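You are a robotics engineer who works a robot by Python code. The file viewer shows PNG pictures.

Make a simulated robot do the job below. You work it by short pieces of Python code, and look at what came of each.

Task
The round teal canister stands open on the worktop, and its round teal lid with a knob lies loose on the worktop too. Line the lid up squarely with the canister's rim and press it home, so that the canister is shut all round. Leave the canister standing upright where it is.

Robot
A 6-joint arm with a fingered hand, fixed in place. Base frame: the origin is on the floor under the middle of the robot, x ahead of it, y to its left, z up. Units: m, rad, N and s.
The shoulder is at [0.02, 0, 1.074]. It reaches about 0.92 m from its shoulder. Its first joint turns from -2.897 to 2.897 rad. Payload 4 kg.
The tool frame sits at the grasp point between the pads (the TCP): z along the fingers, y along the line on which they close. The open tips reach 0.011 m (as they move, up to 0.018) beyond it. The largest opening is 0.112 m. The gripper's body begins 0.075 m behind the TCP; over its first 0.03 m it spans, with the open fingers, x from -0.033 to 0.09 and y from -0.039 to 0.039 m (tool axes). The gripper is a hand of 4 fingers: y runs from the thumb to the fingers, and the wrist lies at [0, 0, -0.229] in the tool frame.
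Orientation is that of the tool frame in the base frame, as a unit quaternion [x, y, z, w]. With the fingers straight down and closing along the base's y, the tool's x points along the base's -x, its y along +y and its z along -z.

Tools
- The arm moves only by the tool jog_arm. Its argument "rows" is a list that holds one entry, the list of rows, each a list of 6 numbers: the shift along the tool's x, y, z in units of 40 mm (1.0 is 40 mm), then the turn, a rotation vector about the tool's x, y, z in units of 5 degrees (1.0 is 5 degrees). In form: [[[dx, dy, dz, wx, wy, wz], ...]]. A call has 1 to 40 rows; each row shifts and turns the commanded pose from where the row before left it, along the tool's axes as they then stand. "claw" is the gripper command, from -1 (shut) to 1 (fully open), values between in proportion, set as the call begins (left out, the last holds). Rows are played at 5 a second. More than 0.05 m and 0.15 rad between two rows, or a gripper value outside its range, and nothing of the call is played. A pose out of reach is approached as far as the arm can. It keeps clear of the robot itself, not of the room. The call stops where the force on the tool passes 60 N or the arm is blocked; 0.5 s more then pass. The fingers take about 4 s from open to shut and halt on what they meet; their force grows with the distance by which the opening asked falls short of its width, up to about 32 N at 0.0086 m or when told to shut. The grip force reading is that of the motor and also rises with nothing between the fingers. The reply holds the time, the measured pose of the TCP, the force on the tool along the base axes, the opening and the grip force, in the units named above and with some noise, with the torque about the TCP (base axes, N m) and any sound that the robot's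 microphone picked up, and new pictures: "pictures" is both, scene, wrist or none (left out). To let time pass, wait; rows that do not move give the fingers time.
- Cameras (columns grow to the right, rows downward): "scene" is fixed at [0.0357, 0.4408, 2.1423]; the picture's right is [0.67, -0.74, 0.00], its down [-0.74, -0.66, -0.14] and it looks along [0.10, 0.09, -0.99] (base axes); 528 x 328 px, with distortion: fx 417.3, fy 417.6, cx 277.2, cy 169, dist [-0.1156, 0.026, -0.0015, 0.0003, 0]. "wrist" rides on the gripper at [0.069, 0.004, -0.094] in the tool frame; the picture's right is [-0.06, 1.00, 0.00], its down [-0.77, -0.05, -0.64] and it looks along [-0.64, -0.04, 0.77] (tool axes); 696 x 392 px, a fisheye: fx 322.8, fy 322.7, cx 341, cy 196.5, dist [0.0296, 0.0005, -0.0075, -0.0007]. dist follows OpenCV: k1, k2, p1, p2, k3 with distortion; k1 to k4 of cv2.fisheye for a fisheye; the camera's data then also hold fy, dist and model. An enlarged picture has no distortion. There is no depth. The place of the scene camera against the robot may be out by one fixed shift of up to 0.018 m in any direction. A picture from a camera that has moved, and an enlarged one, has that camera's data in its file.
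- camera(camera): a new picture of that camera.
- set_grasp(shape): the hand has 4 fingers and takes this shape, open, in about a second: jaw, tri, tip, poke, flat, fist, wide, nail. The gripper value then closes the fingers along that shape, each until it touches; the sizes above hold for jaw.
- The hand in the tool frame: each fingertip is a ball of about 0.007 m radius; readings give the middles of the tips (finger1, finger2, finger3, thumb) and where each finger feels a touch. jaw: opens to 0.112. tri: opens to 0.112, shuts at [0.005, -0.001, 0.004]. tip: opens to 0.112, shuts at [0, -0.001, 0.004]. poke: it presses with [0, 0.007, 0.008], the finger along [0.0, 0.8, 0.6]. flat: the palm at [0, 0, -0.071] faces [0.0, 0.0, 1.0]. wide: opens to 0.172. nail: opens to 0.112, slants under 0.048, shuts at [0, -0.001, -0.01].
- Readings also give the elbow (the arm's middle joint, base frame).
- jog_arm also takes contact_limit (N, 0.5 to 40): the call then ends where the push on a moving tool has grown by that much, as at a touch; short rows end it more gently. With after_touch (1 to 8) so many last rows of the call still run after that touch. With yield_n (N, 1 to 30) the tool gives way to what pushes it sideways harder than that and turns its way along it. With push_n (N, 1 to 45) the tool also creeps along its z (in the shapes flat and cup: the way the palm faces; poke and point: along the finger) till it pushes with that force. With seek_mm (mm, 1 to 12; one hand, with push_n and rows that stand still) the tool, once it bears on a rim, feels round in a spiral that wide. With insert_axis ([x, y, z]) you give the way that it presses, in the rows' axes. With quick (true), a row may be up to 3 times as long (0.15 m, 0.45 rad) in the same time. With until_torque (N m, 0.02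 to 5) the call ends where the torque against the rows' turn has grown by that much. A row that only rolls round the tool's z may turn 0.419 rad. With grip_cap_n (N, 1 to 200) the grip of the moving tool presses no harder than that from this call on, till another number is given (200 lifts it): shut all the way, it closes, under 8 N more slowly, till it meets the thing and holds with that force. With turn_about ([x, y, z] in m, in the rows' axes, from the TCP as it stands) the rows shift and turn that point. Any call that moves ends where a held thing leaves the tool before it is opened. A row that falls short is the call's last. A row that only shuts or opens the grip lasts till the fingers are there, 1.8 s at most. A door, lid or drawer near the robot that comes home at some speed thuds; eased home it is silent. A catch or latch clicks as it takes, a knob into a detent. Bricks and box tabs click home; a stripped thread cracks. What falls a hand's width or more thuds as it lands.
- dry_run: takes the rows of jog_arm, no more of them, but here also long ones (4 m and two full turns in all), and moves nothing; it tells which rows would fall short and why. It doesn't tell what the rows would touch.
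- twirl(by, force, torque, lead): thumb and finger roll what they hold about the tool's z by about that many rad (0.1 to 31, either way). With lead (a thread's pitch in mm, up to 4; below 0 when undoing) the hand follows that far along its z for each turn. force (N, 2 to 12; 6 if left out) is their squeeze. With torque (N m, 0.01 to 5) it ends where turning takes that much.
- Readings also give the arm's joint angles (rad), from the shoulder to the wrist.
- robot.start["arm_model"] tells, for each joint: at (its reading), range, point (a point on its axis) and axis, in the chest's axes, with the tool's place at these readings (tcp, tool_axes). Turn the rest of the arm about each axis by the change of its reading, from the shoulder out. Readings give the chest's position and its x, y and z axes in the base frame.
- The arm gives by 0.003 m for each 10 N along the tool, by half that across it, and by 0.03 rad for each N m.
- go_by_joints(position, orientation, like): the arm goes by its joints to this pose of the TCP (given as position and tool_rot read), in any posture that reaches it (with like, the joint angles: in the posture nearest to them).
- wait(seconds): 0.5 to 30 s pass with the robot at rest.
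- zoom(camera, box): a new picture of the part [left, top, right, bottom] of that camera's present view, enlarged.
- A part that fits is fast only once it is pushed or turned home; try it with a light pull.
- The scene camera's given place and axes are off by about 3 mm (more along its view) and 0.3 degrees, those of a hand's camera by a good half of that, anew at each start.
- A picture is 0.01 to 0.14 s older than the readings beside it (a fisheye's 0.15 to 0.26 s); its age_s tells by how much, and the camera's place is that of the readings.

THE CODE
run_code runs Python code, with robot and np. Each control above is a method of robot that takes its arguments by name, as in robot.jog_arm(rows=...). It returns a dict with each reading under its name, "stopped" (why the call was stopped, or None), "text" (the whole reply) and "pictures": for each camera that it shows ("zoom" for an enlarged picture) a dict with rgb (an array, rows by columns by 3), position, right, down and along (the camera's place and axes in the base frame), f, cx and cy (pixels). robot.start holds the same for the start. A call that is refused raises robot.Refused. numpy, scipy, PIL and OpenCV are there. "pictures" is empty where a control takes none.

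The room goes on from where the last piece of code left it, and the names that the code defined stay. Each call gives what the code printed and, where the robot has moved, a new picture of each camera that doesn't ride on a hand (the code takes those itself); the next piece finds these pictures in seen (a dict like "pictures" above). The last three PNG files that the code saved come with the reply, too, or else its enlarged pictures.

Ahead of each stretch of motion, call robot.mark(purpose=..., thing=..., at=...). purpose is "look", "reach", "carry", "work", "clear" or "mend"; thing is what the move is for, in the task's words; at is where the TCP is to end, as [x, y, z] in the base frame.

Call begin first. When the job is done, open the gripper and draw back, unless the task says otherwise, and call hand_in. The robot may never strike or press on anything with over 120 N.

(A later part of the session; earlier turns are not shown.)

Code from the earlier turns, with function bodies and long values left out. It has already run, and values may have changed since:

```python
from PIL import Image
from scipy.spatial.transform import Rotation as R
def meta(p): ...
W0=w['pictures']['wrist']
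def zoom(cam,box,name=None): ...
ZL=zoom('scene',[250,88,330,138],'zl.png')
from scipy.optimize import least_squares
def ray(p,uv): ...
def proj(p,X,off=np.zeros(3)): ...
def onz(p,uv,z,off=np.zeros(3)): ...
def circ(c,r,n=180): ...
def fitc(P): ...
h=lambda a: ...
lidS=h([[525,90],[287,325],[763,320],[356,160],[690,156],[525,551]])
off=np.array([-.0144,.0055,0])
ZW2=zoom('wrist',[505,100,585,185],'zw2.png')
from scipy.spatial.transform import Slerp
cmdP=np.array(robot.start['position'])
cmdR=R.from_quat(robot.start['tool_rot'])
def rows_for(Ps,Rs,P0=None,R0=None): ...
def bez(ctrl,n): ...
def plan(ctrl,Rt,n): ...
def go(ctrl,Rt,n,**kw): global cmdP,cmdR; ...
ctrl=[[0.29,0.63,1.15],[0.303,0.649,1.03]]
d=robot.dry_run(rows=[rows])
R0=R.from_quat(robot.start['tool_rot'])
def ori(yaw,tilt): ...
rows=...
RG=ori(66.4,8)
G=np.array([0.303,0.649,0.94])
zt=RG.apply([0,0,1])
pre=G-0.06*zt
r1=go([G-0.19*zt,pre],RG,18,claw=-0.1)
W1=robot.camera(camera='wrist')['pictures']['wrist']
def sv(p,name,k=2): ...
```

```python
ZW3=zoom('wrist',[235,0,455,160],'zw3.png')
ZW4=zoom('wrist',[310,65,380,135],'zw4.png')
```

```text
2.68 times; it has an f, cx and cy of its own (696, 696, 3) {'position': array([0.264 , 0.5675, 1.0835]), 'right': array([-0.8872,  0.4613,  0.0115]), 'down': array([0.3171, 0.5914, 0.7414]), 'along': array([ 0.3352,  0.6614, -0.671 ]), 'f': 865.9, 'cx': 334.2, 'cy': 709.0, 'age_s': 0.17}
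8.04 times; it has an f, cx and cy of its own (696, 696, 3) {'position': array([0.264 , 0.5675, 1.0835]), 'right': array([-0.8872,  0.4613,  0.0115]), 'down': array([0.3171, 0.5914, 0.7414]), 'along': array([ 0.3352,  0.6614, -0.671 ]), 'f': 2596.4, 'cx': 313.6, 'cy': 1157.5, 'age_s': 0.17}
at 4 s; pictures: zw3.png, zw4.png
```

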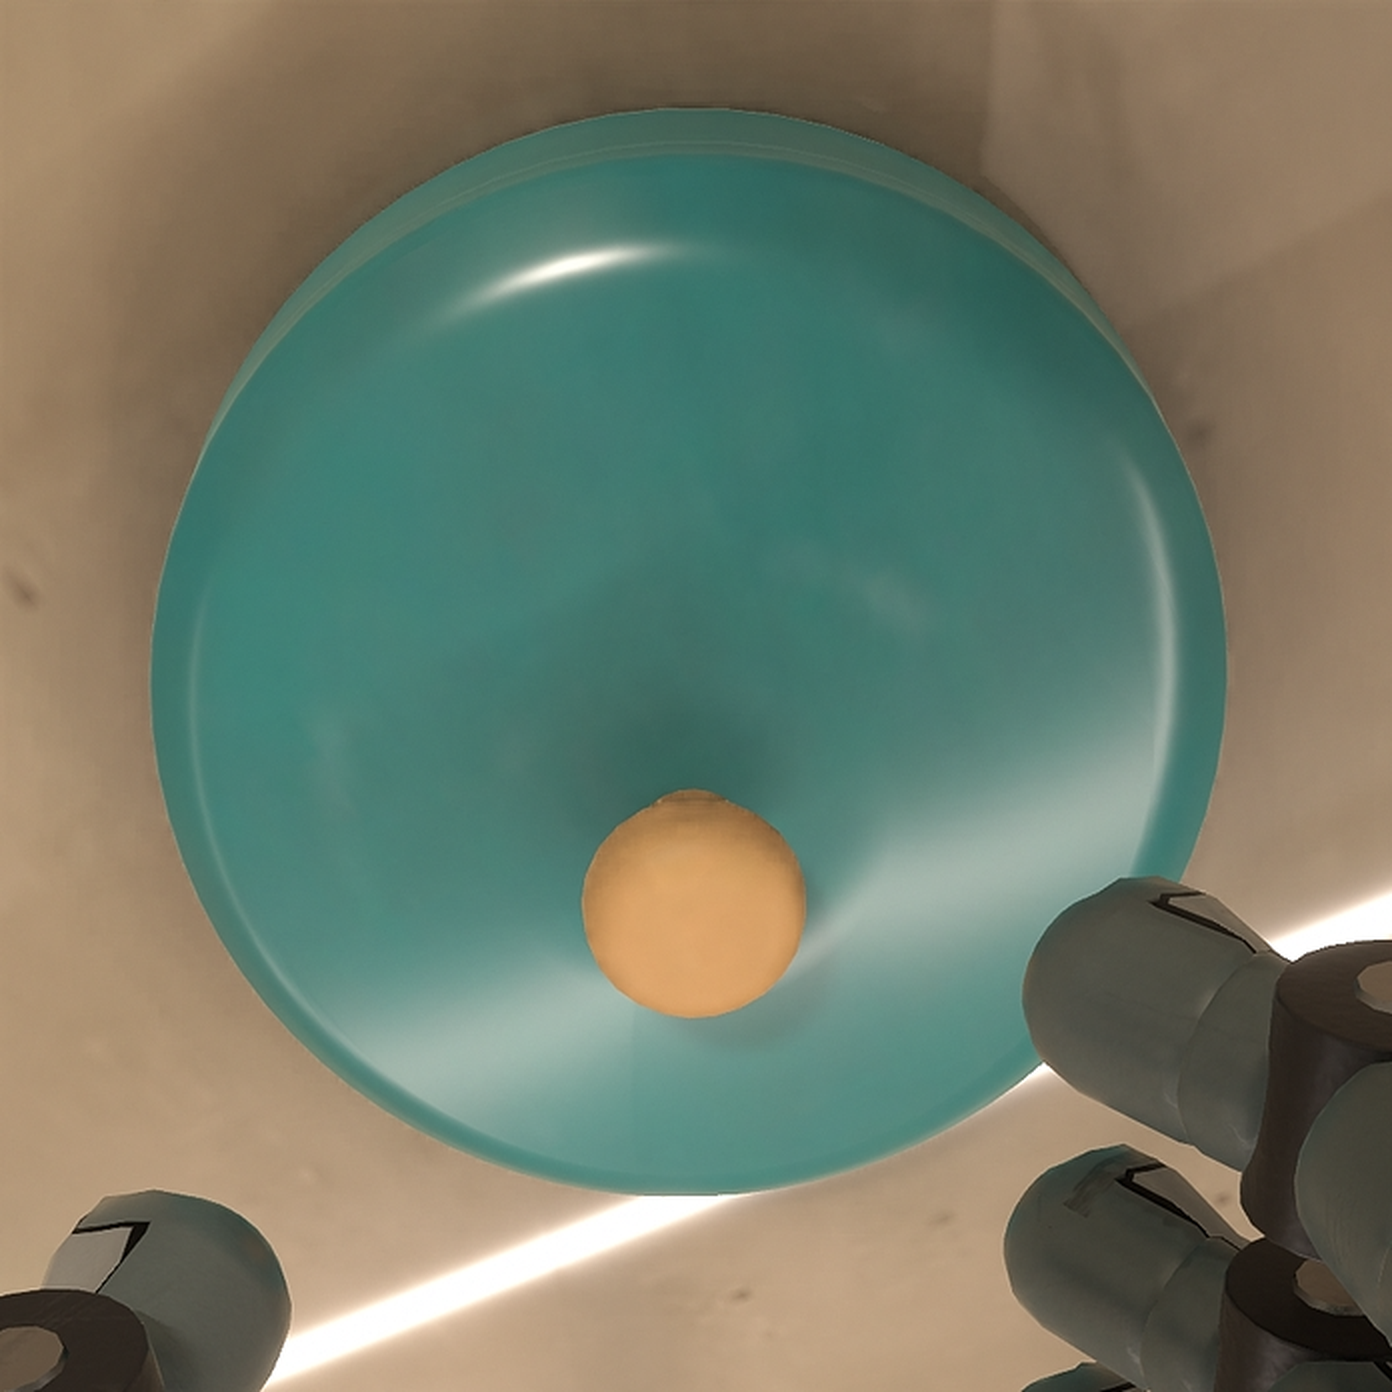

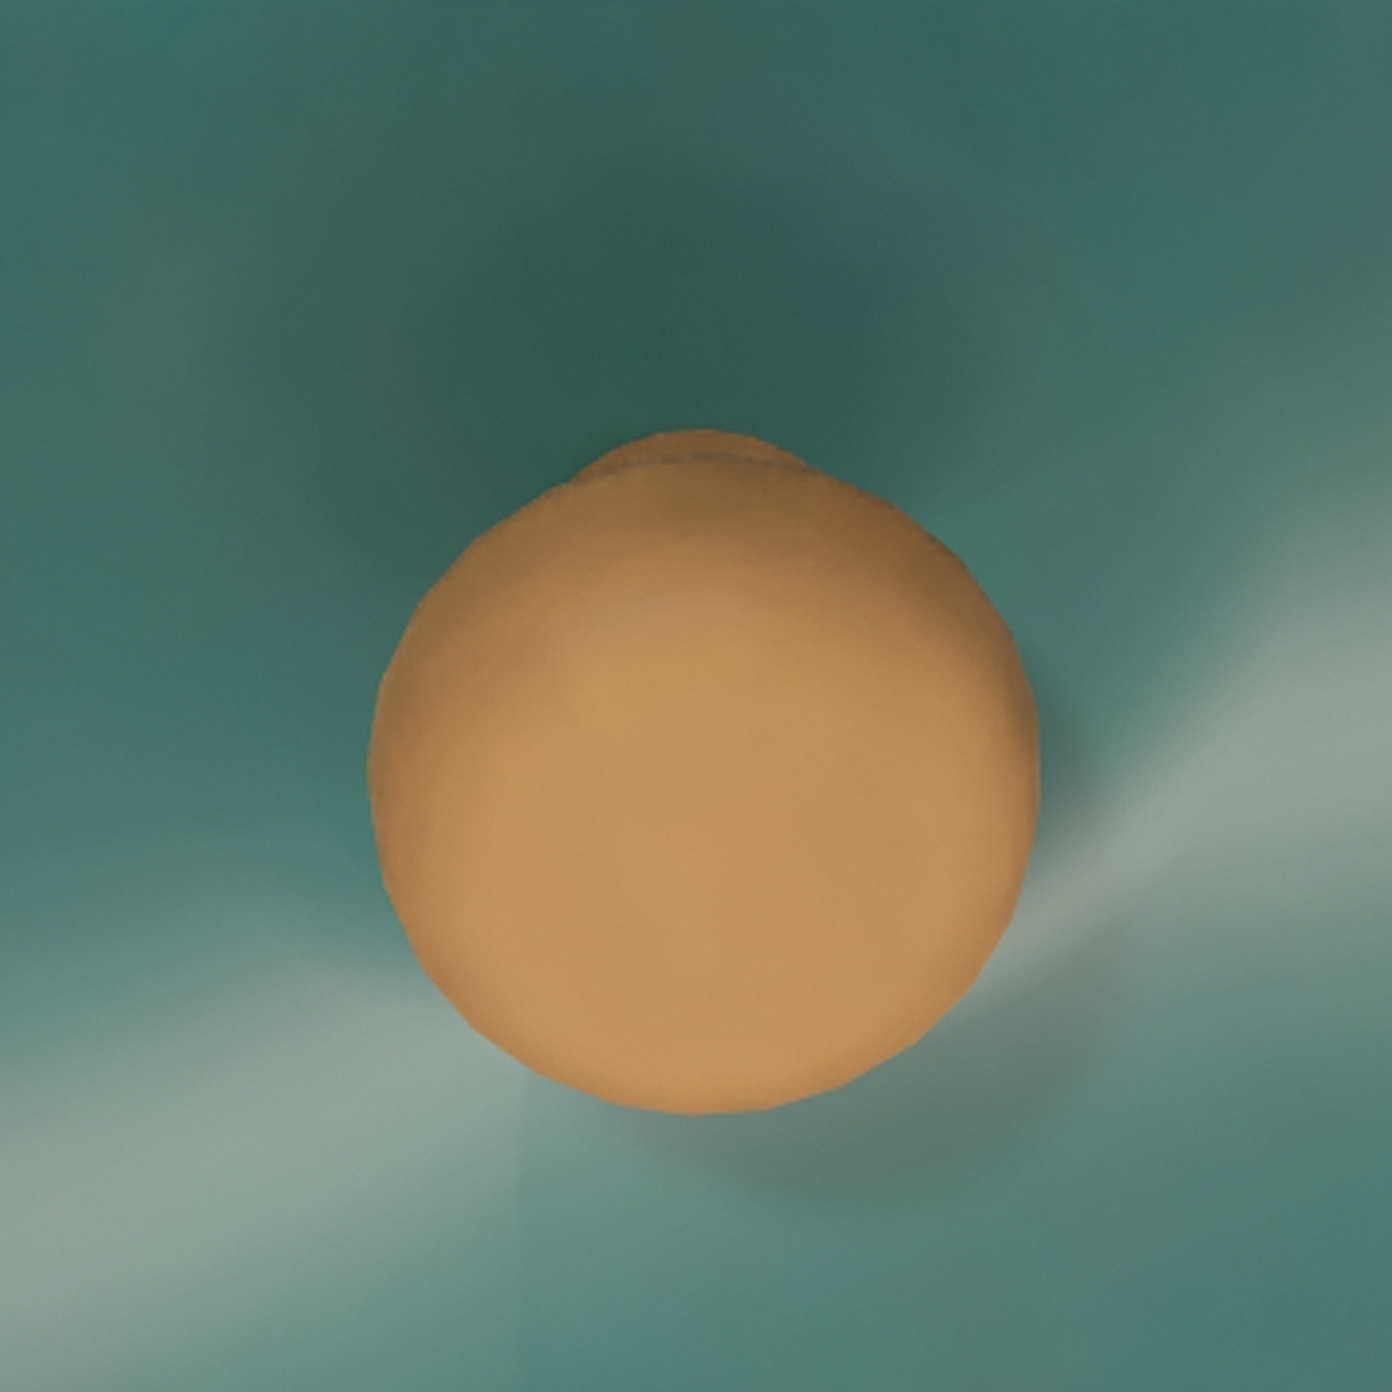

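```python
top3=h([[151,680],[1226,670],[690,1195],[700,155],[205,452],[1168,425],[300,1040],[1000,1098],[180,850],[1190,855]])
bot3=h([[700,107],[500,146],[900,149],[330,250],[1060,256]])
kn4=h([[368,770],[1040,760],[430,975],[975,985],[420,605],[1010,632]])
neck4=h([[572,482],[620,448],[700,429],[770,442],[812,469]])
top2=h([[895,690],[870,580],[790,498],[640,463],[830,870],[720,1005],[630,1082],[480,483]])
bot2=h([[540,405],[400,428],[660,422],[310,456]])
for z in [0.89,0.895,0.9,0.905,0.91,0.915,0.92]:
    f=lambda t:(np.round(t[0],4).tolist(),round(float(t[1]),4),round(float(t[2]),5))
    print(z,'top',f(fitc(onz(ZW3,top3,z))),'bot',f(fitc(onz(ZW3,bot3,z))),'top2',f(fitc(onz(ZW2,top2,z))),'S',f(fitc(onz(ZL,lidS,z,off))))
for z in [0.915,0.92,0.925,0.93,0.935,0.94,0.945]:
    print(z,'knob',f(fitc(onz(ZW4,kn4,z))),'neck',f(fitc(onz(ZW4,neck4,z))))
# fingertip check of the camera mount
Rm=R.from_quat(r1['tool_rot']); tips=np.array(r1['position'])+Rm.apply(r1['fingertips'])
print(proj(ZW3,tips)*2+.5, proj(W1,tips)*2+.5)
```

```text
0.89 top ([0.3073, 0.6609], 0.0625, 0.00018) bot ([0.3045, 0.655], 0.0596, 6e-05) top2 ([0.3164, 0.6639], 0.0582, 0.00051) S ([0.3084, 0.6529], 0.0563, 0.00016)
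0.895 top ([0.3062, 0.6585], 0.0609, 0.00018) bot ([0.3035, 0.6527], 0.0581, 6e-05) top2 ([0.3132, 0.6602], 0.0575, 0.0005) S ([0.3073, 0.6521], 0.056, 0.00016)
0.9 top ([0.305, 0.656], 0.0593, 0.00017) bot ([0.3024, 0.6505], 0.0565, 6e-05) top2 ([0.31, 0.6565], 0.0568, 0.0005) S ([0.3061, 0.6512], 0.0558, 0.00016)
0.905 top ([0.3039, 0.6536], 0.0577, 0.00017) bot ([0.3014, 0.6482], 0.055, 6e-05) top2 ([0.3068, 0.6529], 0.0561, 0.00049) S ([0.305, 0.6504], 0.0556, 0.00016)
0.91 top ([0.3028, 0.6512], 0.056, 0.00016) bot ([0.3003, 0.6459], 0.0535, 6e-05) top2 ([0.3035, 0.6492], 0.0554, 0.00048) S ([0.3039, 0.6496], 0.0554, 0.00016)
0.915 top ([0.3017, 0.6488], 0.0544, 0.00016) bot ([0.2993, 0.6437], 0.0519, 6e-05) top2 ([0.3003, 0.6455], 0.0547, 0.00048) S ([0.3027, 0.6488], 0.0551, 0.00016)
0.92 top ([0.3006, 0.6464], 0.0528, 0.00015) bot ([0.2982, 0.6414], 0.0504, 5e-05) top2 ([0.2971, 0.6419], 0.054, 0.00047) S ([0.3016, 0.6479], 0.0549, 0.00015)
0.915 knob ([0.3076, 0.6617], 0.0126, 0.00025) neck ([0.304, 0.6539], 0.0059, 2e-05)
0.92 knob ([0.3063, 0.6589], 0.0123, 0.00025) neck ([0.3028, 0.6514], 0.0058, 2e-05)
0.925 knob ([0.305, 0.6561], 0.0119, 0.00024) neck ([0.3016, 0.6488], 0.0056, 2e-05)
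0.93 knob ([0.3037, 0.6533], 0.0115, 0.00023) neck ([0.3004, 0.6462], 0.0054, 2e-05)
0.935 knob ([0.3024, 0.6505], 0.0111, 0.00022) neck ([0.2992, 0.6437], 0.0052, 2e-05)
0.94 knob ([0.3011, 0.6477], 0.0108, 0.00022) neck ([0.298, 0.6411], 0.0051, 1e-05)
0.945 knob ([0.2998, 0.6449], 0.0104, 0.00021) neck ([0.2969, 0.6386], 0.0049, 1e-05)
[[1164.47701186 1038.83544967]
 [1125.07226114 1263.6426481 ]
 [1104.68525732 1477.10336979]
 [ 183.03927372 1334.33816763]] [[860.44269982 257.21925134]
 [848.72507835 337.08885162]
 [841.88623645 414.92724378]
 [505.64309504 362.87395988]]
at 4 s; pictures: none, as the robot has not moved
```

```python
ZW5=zoom('wrist',[225,80,455,240])
from PIL import ImageDraw
def overlay(p,sets,name,k=2):
    im=Image.fromarray(p['rgb']); im=im.resize((im.width*k,im.height*k),Image.LANCZOS); d=ImageDraw.Draw(im)
    for X,col in sets:
        for u,v in (proj(p,X)+.5)*k-.5: d.ellipse([u-1,v-1,u+1,v+1],fill=col)
    im.save(name)
def sph(p,c,r,n=60):
    a=c-p['position']; a/=np.linalg.norm(a); e1=np.cross(a,[0,0,1.]); e1/=np.linalg.norm(e1); e2=np.cross(a,e1); t=np.linspace(0,2*np.pi,n)
    return c+r*(np.cos(t)[:,None]*e1+np.sin(t)[:,None]*e2)
tn=np.array([[0.019,0.0311,0.004],[0,0.0311,0.004],[-0.019,0.0311,0.004],[0,-0.0340,0.003]])
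tips=np.array(r1['position'])+Rm.apply(tn)
overlay(ZW5,[(sph(ZW5,t,0.0072),'red') for t in tips],'o.png')
print(Rm.inv().apply(W1['position']-np.array(r1['position'])), RG.inv().apply(W1['position']-pre), R0.inv().apply(W0['position']-np.array(robot.start['position'])))
print((RG.inv()*Rm).as_rotvec(), np.array(r1['position'])-pre)
```

```text
2.79 times; it has an f, cx and cy of its own (696, 696, 3) {'position': array([0.264 , 0.5675, 1.0835]), 'right': array([-0.8872,  0.4613,  0.0115]), 'down': array([0.3171, 0.5914, 0.7414]), 'along': array([ 0.3352,  0.6614, -0.671 ]), 'f': 899.4, 'cx': 351.1, 'cy': 460.8, 'age_s': 0.17}
[ 0.07061716  0.00409318 -0.09320125] [ 0.06944707  0.0031097  -0.09467041] [ 0.0681  0.0046 -0.0935]
[-0.00259674  0.00146275  0.00364143] [0.00124307 0.00035198 0.00148392]
at 4 s; pictures: o.png
```

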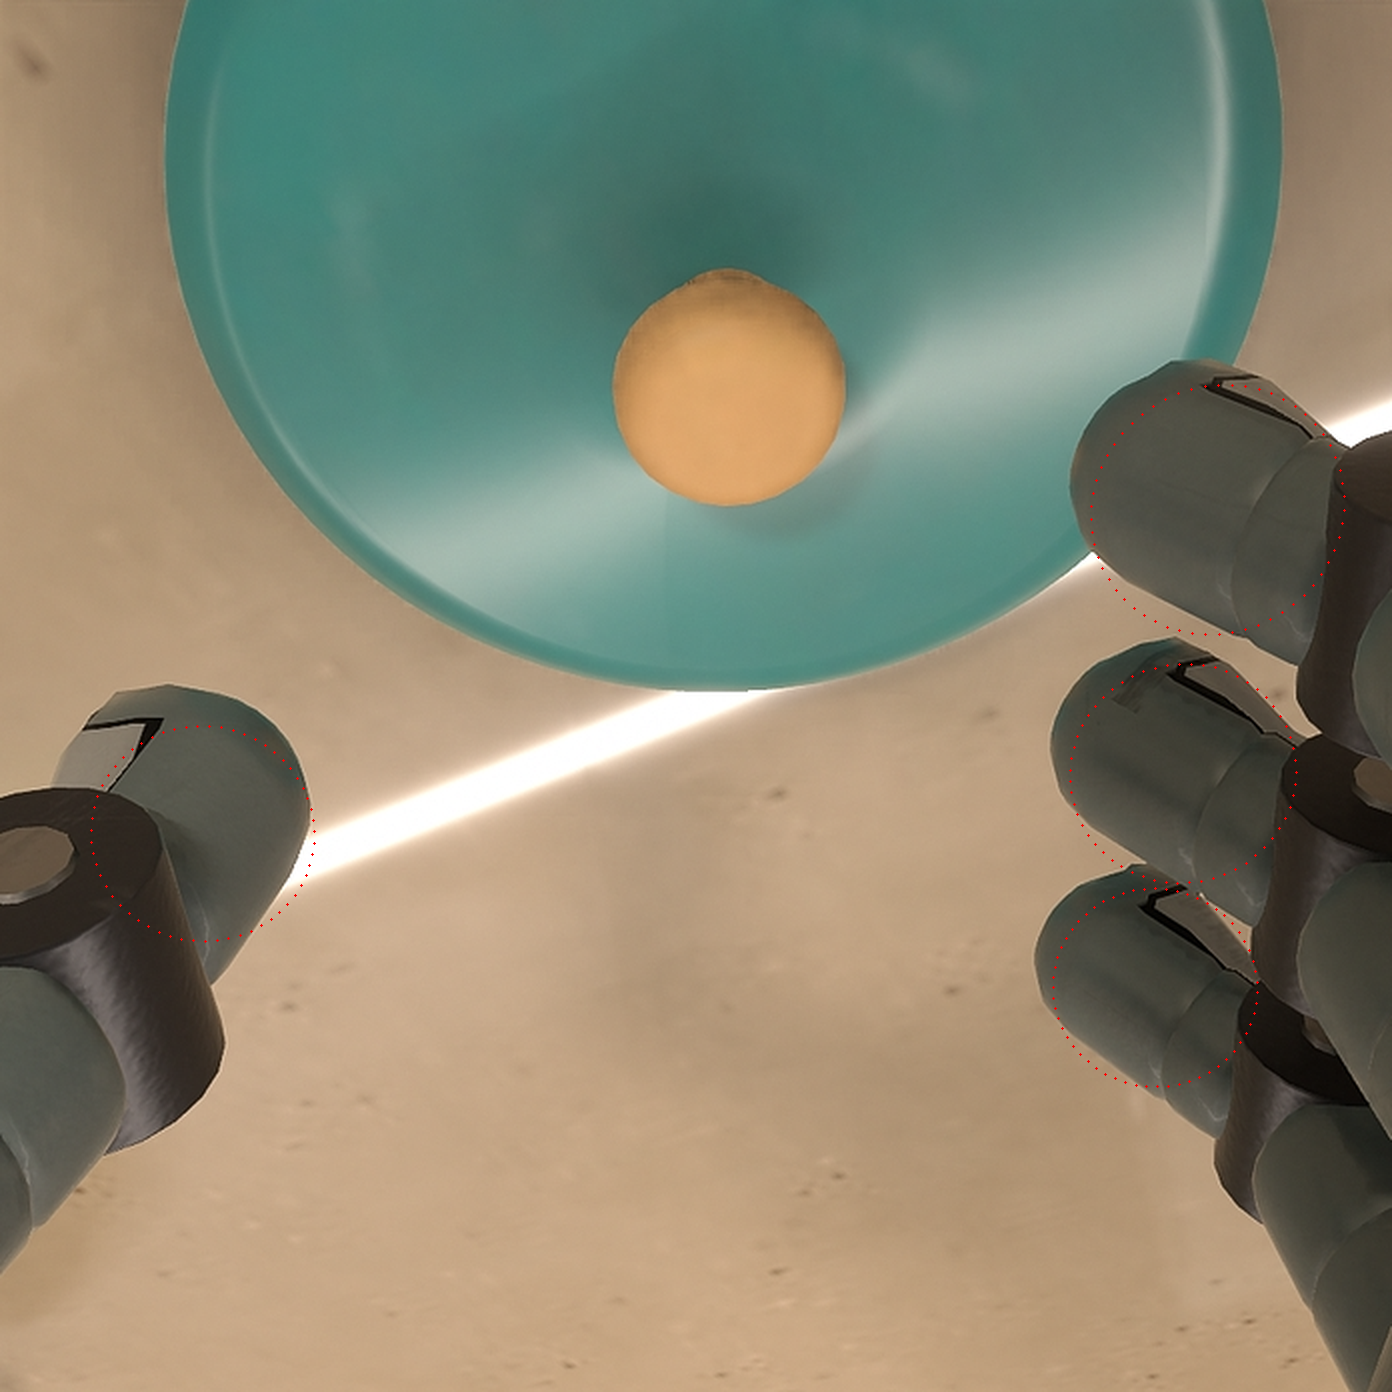

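```python
cT=np.array([0.0688,0.0037,-0.0938])
Mc0=R.from_matrix(np.array([W0['right'],W0['down'],W0['along']]).T); RcT=R0.inv()*Mc0
def toolpose(p):
    Rc=R.from_matrix(np.array([p['right'],p['down'],p['along']]).T); Rt=Rc*RcT.inv(); return p['position']-Rt.apply(cT),Rt
Pt,Rt=toolpose(W1); print(Pt,Pt-pre,(RG.inv()*Rt).as_rotvec())
tips=Pt+Rt.apply(tn)
overlay(ZW5,[(sph(ZW5,t,0.0072),'red') for t in tips]+[(circ([0.3021,0.6496,0.913],0.0551),'yellow'),(circ([0.3021,0.6496,0.9365],0.011),'blue')],'o.png')
```

```text
[0.29989109 0.64033065 1.00011477] [ 0.00023415 -0.00101737  0.00069868] [-0.00217857  0.00078135  0.00343225]
at 4 s; pictures: o.png
```

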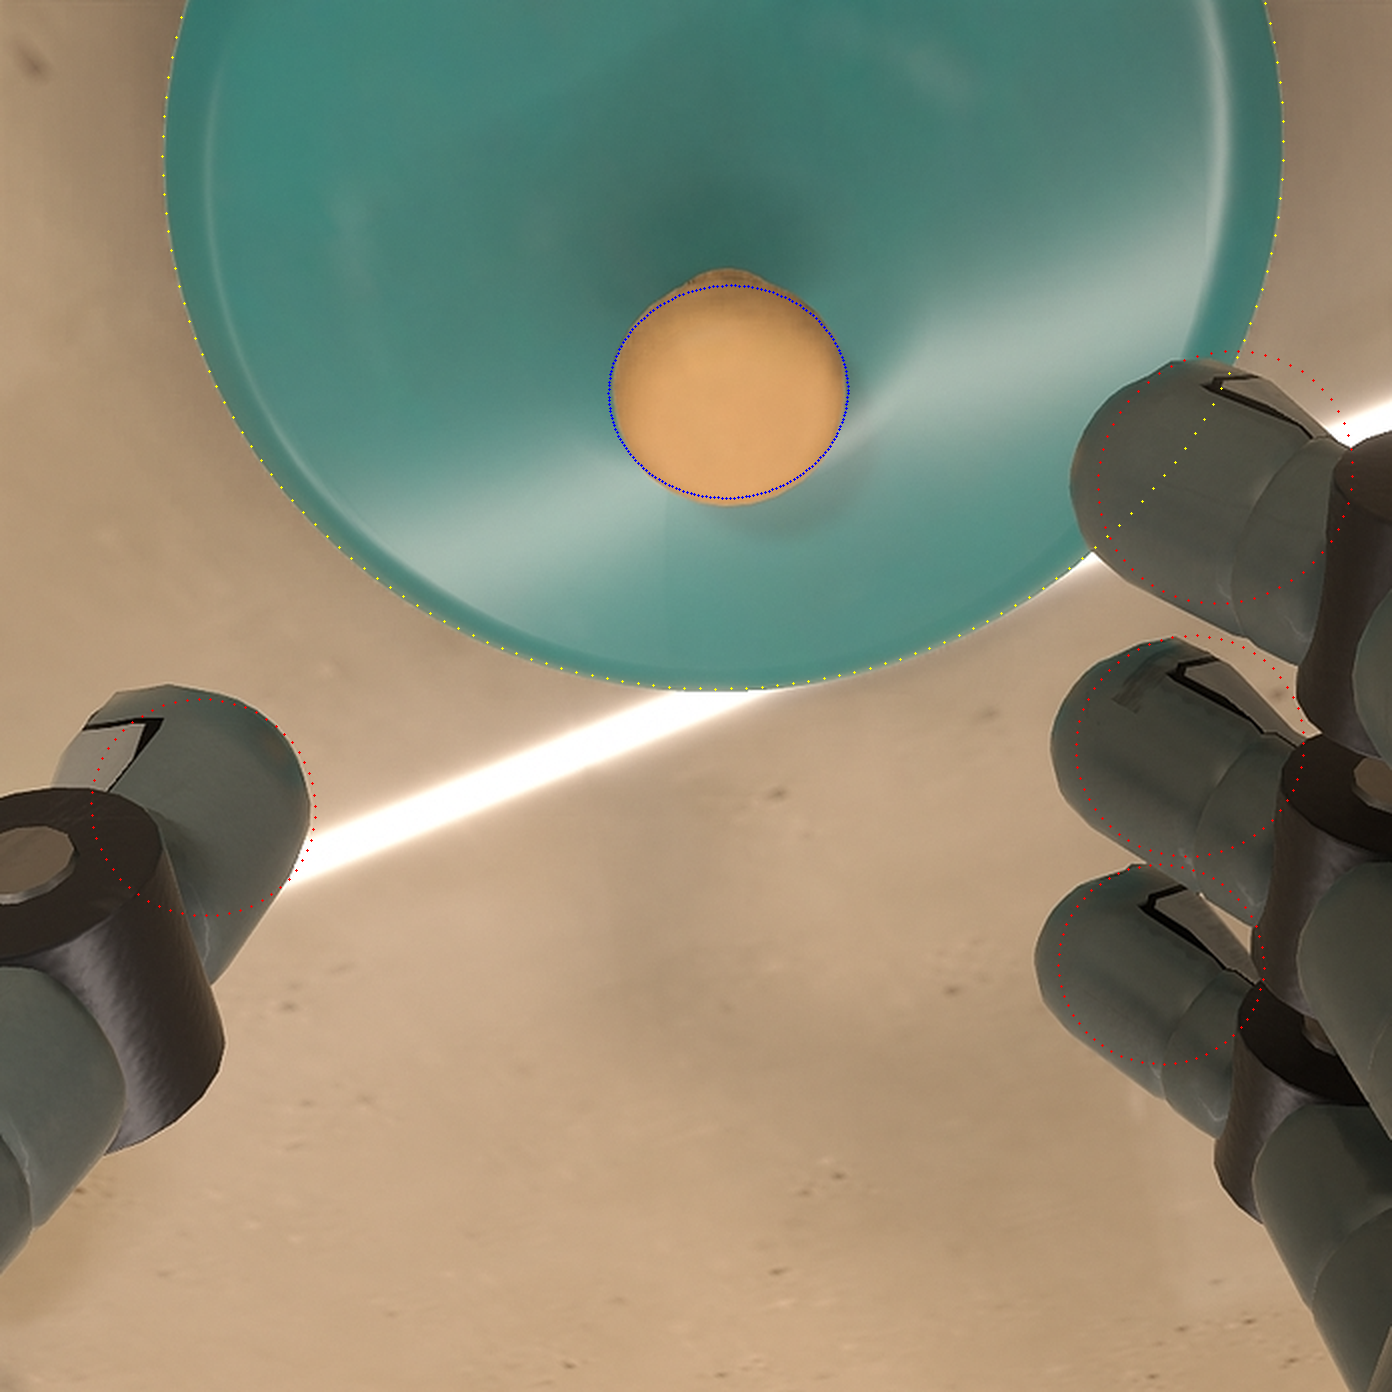

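```python
K=np.array([0.3021,0.6496,0.935]); G=K-RG.apply([0,-0.0015,0.0035])+[0,0.0004,0]
print(G)
robot.mark(purpose='reach',thing='knob of the round teal lid',at=[float(x) for x in G])
r2=go([G],RG,8,claw=-0.35)
W2=robot.camera(camera='wrist')['pictures']['wrist']; Pt,Rt=toolpose(W2); print(Pt,Pt-G,(RG.inv()*Rt).as_rotvec())
sv(W2,'w2.png')
ZW6=zoom('wrist',[185,0,505,240])
tips=Pt+Rt.apply(r2['fingertips'])
overlay(ZW6,[(sph(ZW6,t,0.0072),'red') for t in tips]+[(circ([0.3021,0.6496,0.913],0.0551),'yellow'),(circ([0.3021,0.6496,0.9355],0.011),'blue')],'o.png')
```

```text
[0.30053044 0.65015416 0.93846594]
clock: 6.0
position: [0.3033, 0.6511, 0.9407]
tool_rot: [-0.545, 0.836, 0.04, 0.057]
force: [-0.8, 1.3, 2.8]
torque: [-0.01, 0.14, 0.0]
grip_width: 0.0362
grip_force: 0.1
shape: jaw
fingertips: [[0.0193, 0.025, 0.0042], [0.0007, 0.0253, 0.0052], [-0.0195, 0.0243, 0.0044], [0.0002, -0.0258, 0.0034]]
touch: [[0.0168, 0.0249, 0.0119], -, -, -]
joint angles: [-1.157, 1.189, 0.0, 0.562, -0.016, 1.251, -1.552]
elbow: [0.1699, 0.3444, 1.1827]
joints allow a turn about the tool's z of: [4.538, -1.396]
chest position: [-0.0011, 0.0001, 1.0742]
chest axes: [[1.0, 0.0, 0.0], [0.0, 1.0, 0.0001], [0.0, -0.0001, 1.0]]
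[0.30156467 0.64974782 0.94014549] [ 0.00103422 -0.00040634  0.00167955] [-0.00459596  0.00276124  0.00420649]
1.75 times; it has an f, cx and cy of its own (696, 696, 3) {'position': array([0.2659, 0.577 , 1.0237]), 'right': array([-0.8869,  0.4617,  0.0139]), 'down': array([0.3196, 0.5919, 0.7399]), 'along': array([ 0.3334,  0.6607, -0.6725]), 'f': 565.4, 'cx': 337.3, 'cy': 521.1, 'age_s': 0.179}
at 6 s; pictures: scene, w2.png, o.png
```

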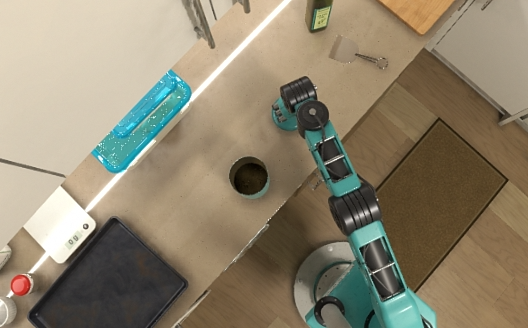

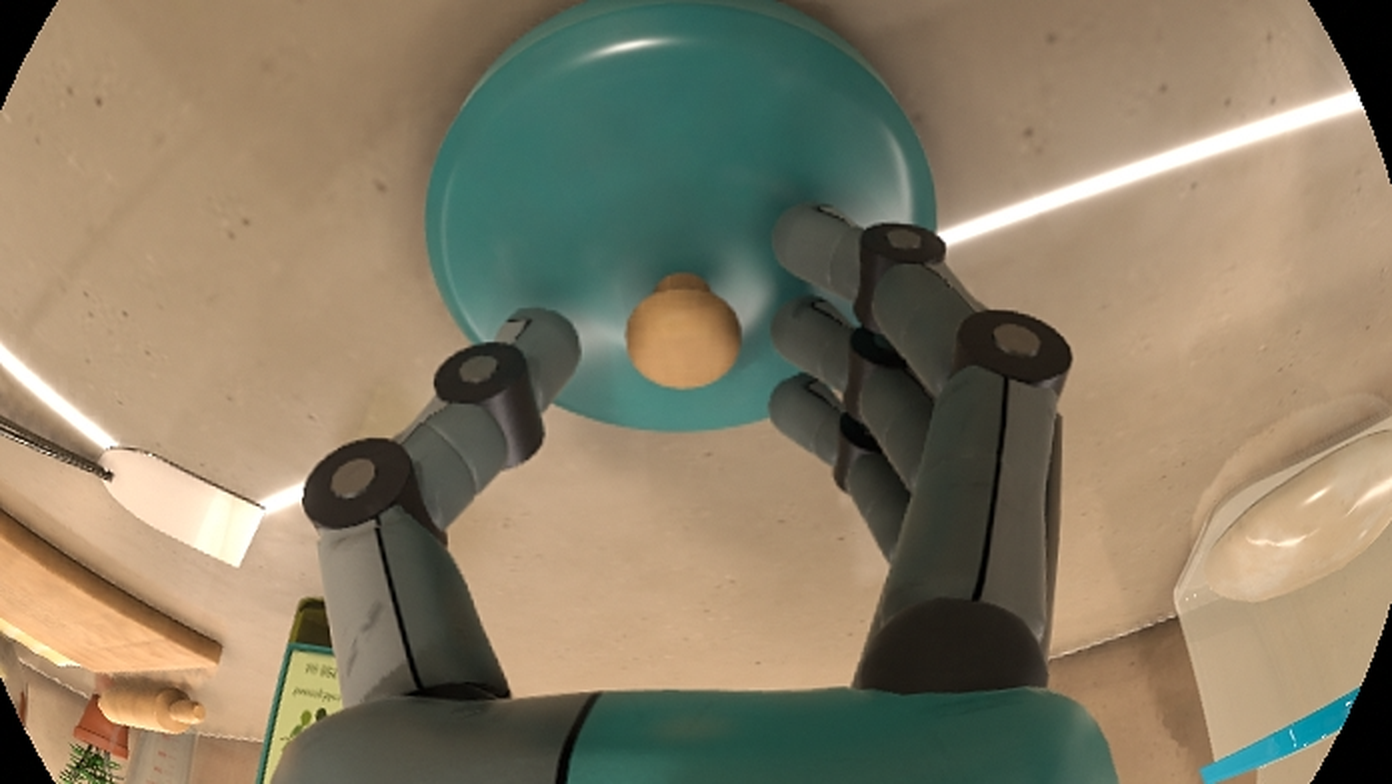

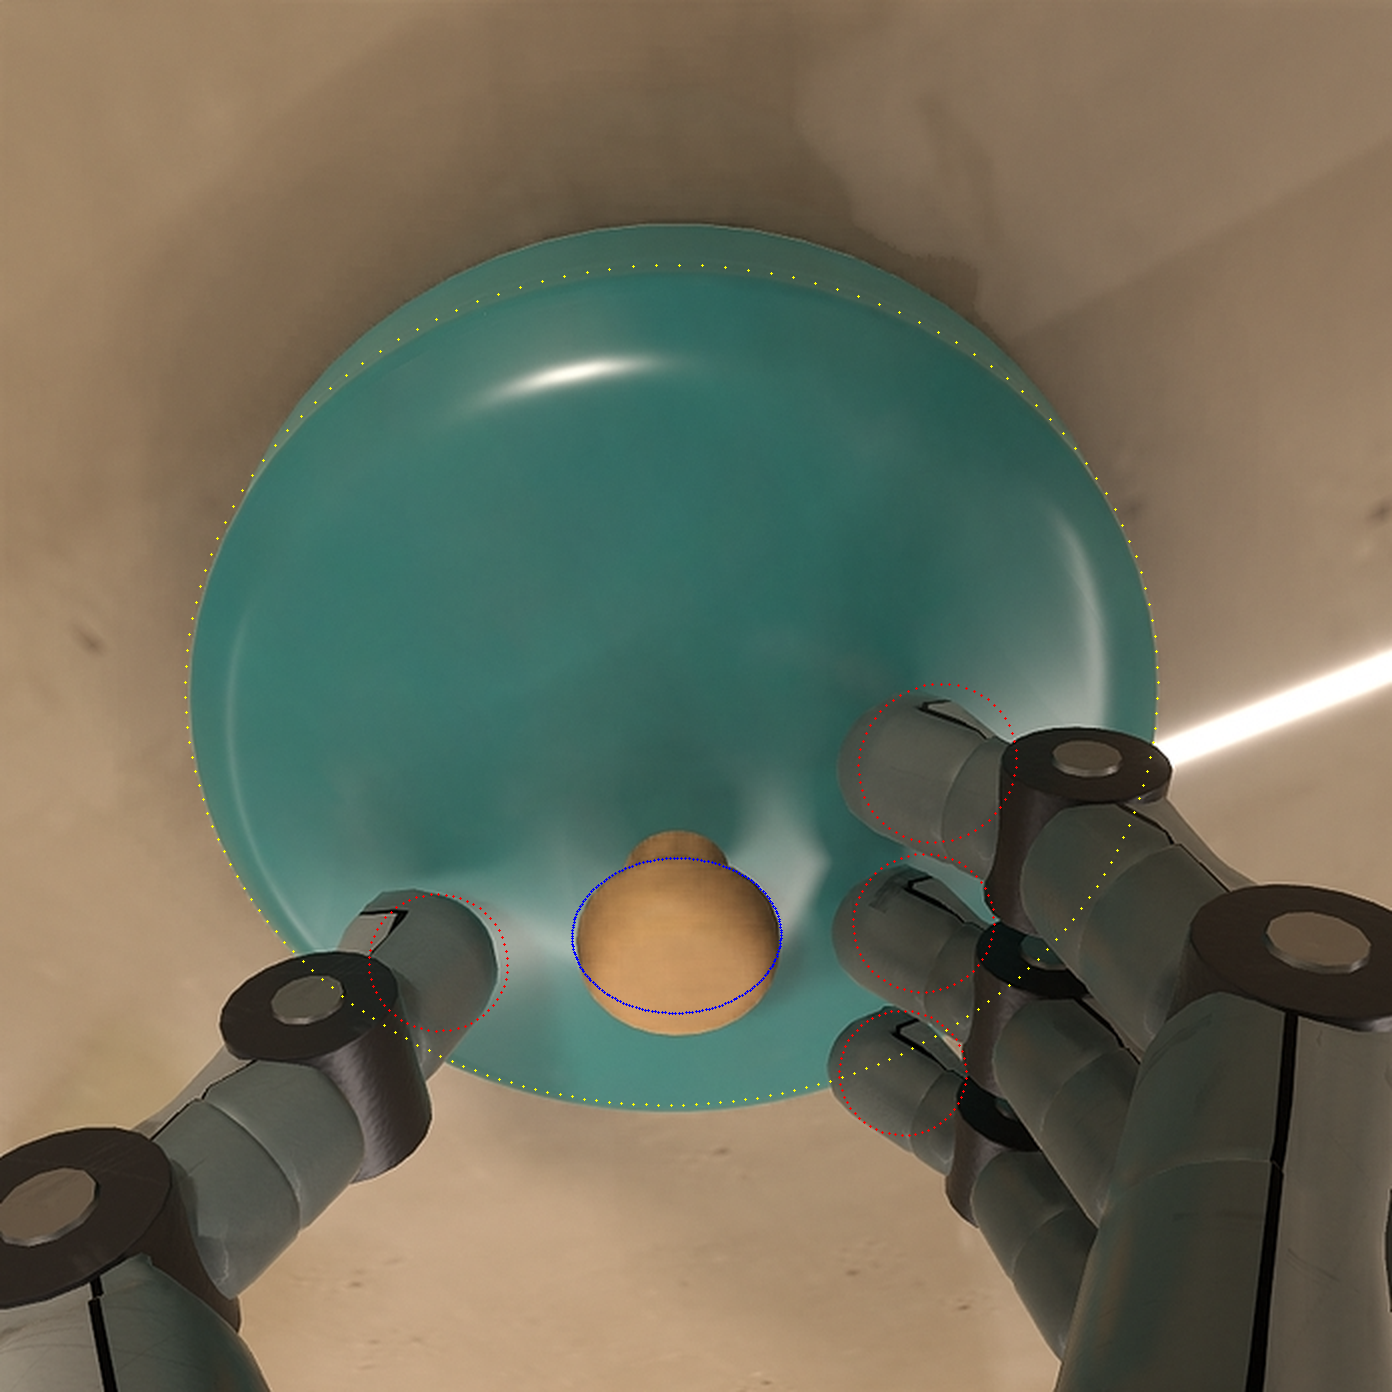

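```python
def raytool(p,uv):
    _,Rt=toolpose(p); return Rt.inv().apply(ray(p,uv))
for pts in ([[1071,480],[1051,745],[1035,960]],[[1203,385],[1168,672],[1139,905]],[[1187,480],[1158,747],[1130,962]]):
    d=raytool(ZW5,h(pts))
    for sp in (0.019,0.0193):
        s=least_squares(lambda x:np.concatenate([np.cross(x+[o,0,0]-cT,dd) for o,dd in zip((sp,0,-sp),d)]),[0,0.03,0]); print(sp,s.x.round(4),np.abs(s.fun).max().round(5))
top6=h([[190,700],[1154,680],[670,1111],[675,272],[262,468],[1078,455],[300,940],[460,1068],[820,1090]])
bot6=h([[675,223],[500,256],[850,252],[340,360],[1010,356]])
for z in [0.902,0.903,0.904,0.905,0.912,0.913,0.914,0.915,0.916]:
    print(z,'top',f(fitc(onz(ZW3,top3,z))),f(fitc(onz(ZW6,top6,z))),'bot',f(fitc(onz(ZW3,bot3,z))),f(fitc(onz(ZW6,bot6,z))))
def tri(obs):
    A=np.zeros((3,3));b=np.zeros(3)
    for p,uv in obs:
        d=ray(p,uv)[0]; M=np.eye(3)-np.outer(d,d); A+=M; b+=M@p['position']
    return np.linalg.solve(A,b)
print('knob',tri([(ZW4,h([704,785])),(ZW6,h([678,946]))]),'neck',tri([(ZW4,h([700,429])),(ZW6,h([677,830]))]))
print('worktop',tri([(W1,h([945,73])),(W2,h([1029,133]))]),tri([(W1,h([232,41])),(W2,h([98,101]))]),tri([(W1,h([1152,45])),(W2,h([1273,98]))]),tri([(W1,h([458,115])),(W2,h([381,187]))]))
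```

```text
0.019 [-0.      0.0223  0.0052] 5e-05
0.0193 [-0.0011  0.0226  0.0067] 6e-05
0.019 [0.0062 0.029  0.0034] 7e-05
0.0193 [0.0052 0.0294 0.0049] 7e-05
0.019 [-0.0002  0.0292  0.0046] 9e-05
0.0193 [-0.0013  0.0296  0.0062] 9e-05
0.902 top ([0.3046, 0.6551], 0.0586, 0.00017) ([0.3055, 0.6579], 0.0606, 0.00083) bot ([0.302, 0.6496], 0.0559, 6e-05) ([0.3007, 0.6478], 0.0535, 5e-05)
0.903 top ([0.3044, 0.6546], 0.0583, 0.00017) ([0.3052, 0.6572], 0.0601, 0.00082) bot ([0.3018, 0.6491], 0.0556, 6e-05) ([0.3004, 0.6472], 0.053, 5e-05)
0.904 top ([0.3041, 0.6541], 0.058, 0.00017) ([0.3049, 0.6565], 0.0596, 0.00081) bot ([0.3016, 0.6487], 0.0553, 6e-05) ([0.3001, 0.6466], 0.0526, 4e-05)
0.905 top ([0.3039, 0.6536], 0.0577, 0.00017) ([0.3046, 0.6559], 0.0591, 0.00081) bot ([0.3014, 0.6482], 0.055, 6e-05) ([0.2998, 0.646], 0.0522, 4e-05)
0.912 top ([0.3024, 0.6502], 0.0554, 0.00016) ([0.3023, 0.6512], 0.0556, 0.00076) bot ([0.2999, 0.645], 0.0528, 6e-05) ([0.2978, 0.642], 0.0491, 4e-05)
0.913 top ([0.3021, 0.6498], 0.0551, 0.00016) ([0.3019, 0.6506], 0.0551, 0.00075) bot ([0.2997, 0.6446], 0.0525, 6e-05) ([0.2975, 0.6414], 0.0486, 4e-05)
0.914 top ([0.3019, 0.6493], 0.0547, 0.00016) ([0.3016, 0.6499], 0.0546, 0.00075) bot ([0.2995, 0.6441], 0.0522, 6e-05) ([0.2972, 0.6408], 0.0482, 4e-05)
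0.915 top ([0.3017, 0.6488], 0.0544, 0.00016) ([0.3013, 0.6492], 0.0541, 0.00074) bot ([0.2993, 0.6437], 0.0519, 6e-05) ([0.297, 0.6402], 0.0478, 4e-05)
0.916 top ([0.3015, 0.6483], 0.0541, 0.00016) ([0.301, 0.6486], 0.0536, 0.00073) bot ([0.2991, 0.6432], 0.0516, 5e-05) ([0.2967, 0.6396], 0.0473, 4e-05)
knob [0.30151149 0.64858106 0.93752243] neck [0.29897722 0.64387864 0.92500494]
worktop [0.22075837 0.65818811 0.9010637 ] [0.40622947 0.53715282 0.89685911] [0.1446667  0.67287616 0.89789762] [0.36346282 0.60657587 0.88844018]
at 6 s; pictures: none, as the robot has not moved
```

```python
G2=G+[0,0,0.0022]
robot.mark(purpose='reach',thing='knob of the round teal lid',at=[float(x) for x in G2])
rows=rows_for([G2],[RG])+[[0.]*6]*5
r3=robot.jog_arm(rows=[rows],claw=-1,grip_cap_n=22); cmdP=G2; print(r3['text'])
W3=robot.camera(camera='wrist')['pictures']['wrist']; Pt,Rt=toolpose(W3); print(Pt,Pt-G2,(RG.inv()*Rt).as_rotvec())
ZW7=zoom('wrist',[185,0,505,240])
overlay(ZW7,[(circ([0.3019,0.6500,0.9138],0.0548),'yellow')],'o.png')
```

```text
clock: 7.7
position: [0.3022, 0.6515, 0.9415]
tool_rot: [-0.545, 0.836, 0.04, 0.057]
force: [-0.8, -0.1, 2.3]
mean force: [-0.39, 0.06, 1.94]
torque: [-0.02, 0.05, 0.0]
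grip_width: 0.0152
grip_force: 0.2
shape: jaw
fingertips: [[0.0191, 0.0105, 0.0056], [0.0002, 0.0137, 0.0058], [-0.0191, 0.0041, 0.0039], [0.0006, -0.0219, 0.0036]]
touch: [[0.0231, 0.0088, 0.0116], -, -, [0.0009, -0.015, 0.0034]]
joint angles: [-1.159, 1.197, 0.0, 0.539, -0.016, 1.267, -1.55]
elbow: [0.1712, 0.3452, 1.1824]
joints allow a turn about the tool's z of: [4.538, -1.396]
chest position: [-0.0011, 0.0002, 1.0742]
chest axes: [[1.0, 0.0, 0.0], [0.0, 1.0, 0.0], [0.0, 0.0, 1.0]]
[0.30147713 0.65143742 0.94084176] [0.00094669 0.00128326 0.00017582] [-0.00545047  0.00276019  0.0056024 ]
1.75 times; it has an f, cx and cy of its own (696, 696, 3) {'position': array([0.2658, 0.5787, 1.0244]), 'right': array([-0.8863,  0.4628,  0.0149]), 'down': array([0.3211, 0.5912, 0.7399]), 'along': array([ 0.3336,  0.6606, -0.6726]), 'f': 565.4, 'cx': 337.3, 'cy': 521.1, 'age_s': 0.179}
at 8 s; pictures: scene, o.png
```

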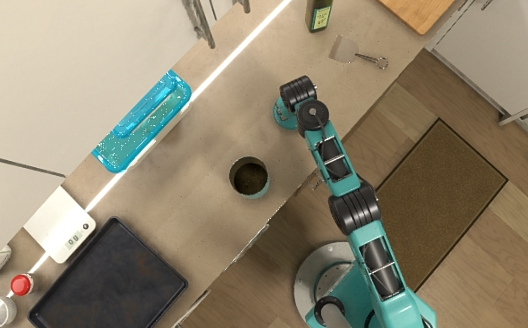

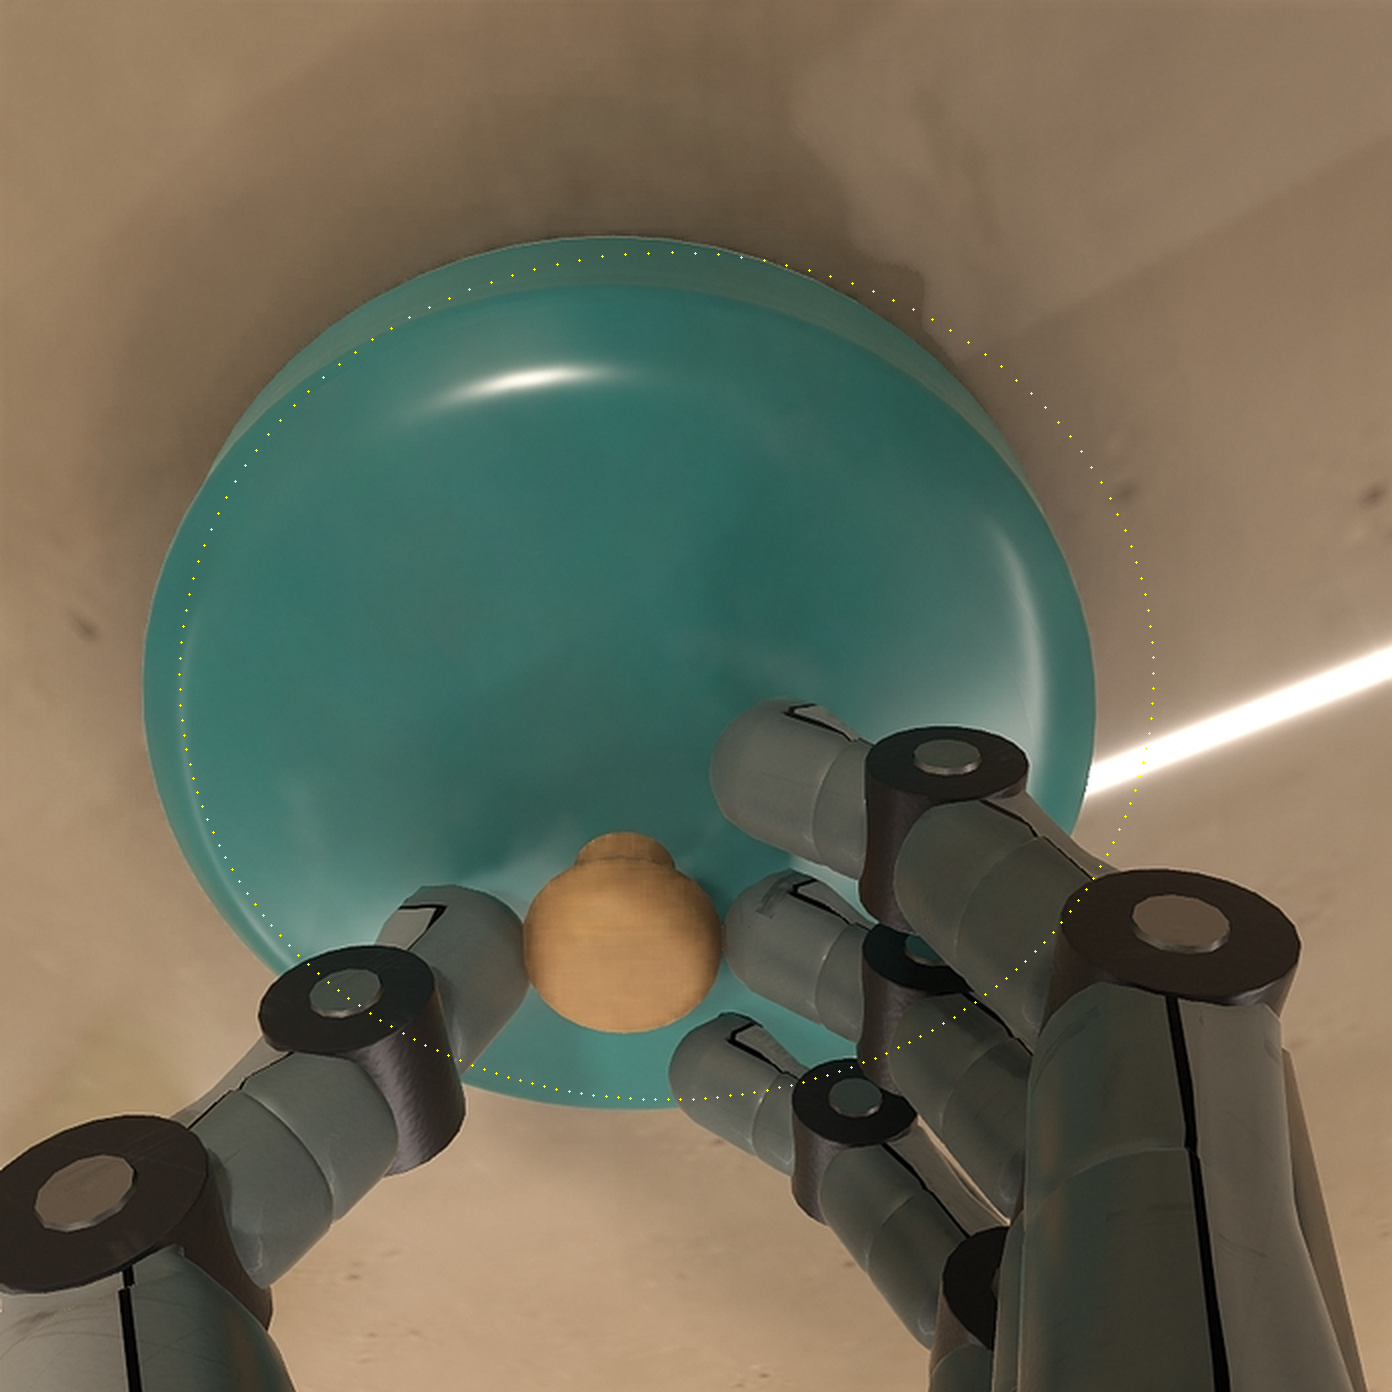

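```python
r4=robot.wait(seconds=0.5); print(r4['text'])
W3=robot.camera(camera='wrist')['pictures']['wrist']; Pt,Rt=toolpose(W3); print(Pt,Pt-G2,(RG.inv()*Rt).as_rotvec())
ZW7=zoom('wrist',[185,0,505,240],'o.png')
```

```text
clock: 8.2
position: [0.3035, 0.6508, 0.9404]
tool_rot: [-0.544, 0.836, 0.039, 0.056]
force: [0.3, -0.2, 0.6]
mean force: [-0.41, 0.39, 2.55]
torque: [0.0, 0.04, -0.02]
grip_width: 0.0125
grip_force: 21.6
shape: jaw
fingertips: [[0.019, 0.0028, 0.0036], [0.0002, 0.0137, 0.0058], [-0.0178, -0.0011, 0.0016], [-0.0009, -0.0173, 0.0022]]
touch: [-, [0.0005, 0.0086, 0.0035], -, [-0.0002, -0.0129, 0.0031]]
joint angles: [-1.159, 1.197, 0.0, 0.541, -0.012, 1.265, -1.552]
elbow: [0.1712, 0.3452, 1.1824]
chest position: [-0.0011, 0.0002, 1.0742]
chest axes: [[1.0, 0.0, 0.0], [0.0, 1.0, 0.0], [0.0, 0.0, 1.0]]
[0.30181838 0.6507586  0.93983513] [ 0.00128793  0.00060444 -0.00083081] [-0.00486704  0.00288067  0.00389719]
1.75 times; it has an f, cx and cy of its own (696, 696, 3) {'position': array([0.2662, 0.578 , 1.0234]), 'right': array([-0.8871,  0.4614,  0.0141]), 'down': array([0.3196, 0.592 , 0.7398]), 'along': array([ 0.333 ,  0.6608, -0.6726]), 'f': 565.4, 'cx': 337.3, 'cy': 521.1, 'age_s': 0.191}
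at 8 s; pictures: scene, o.png
```

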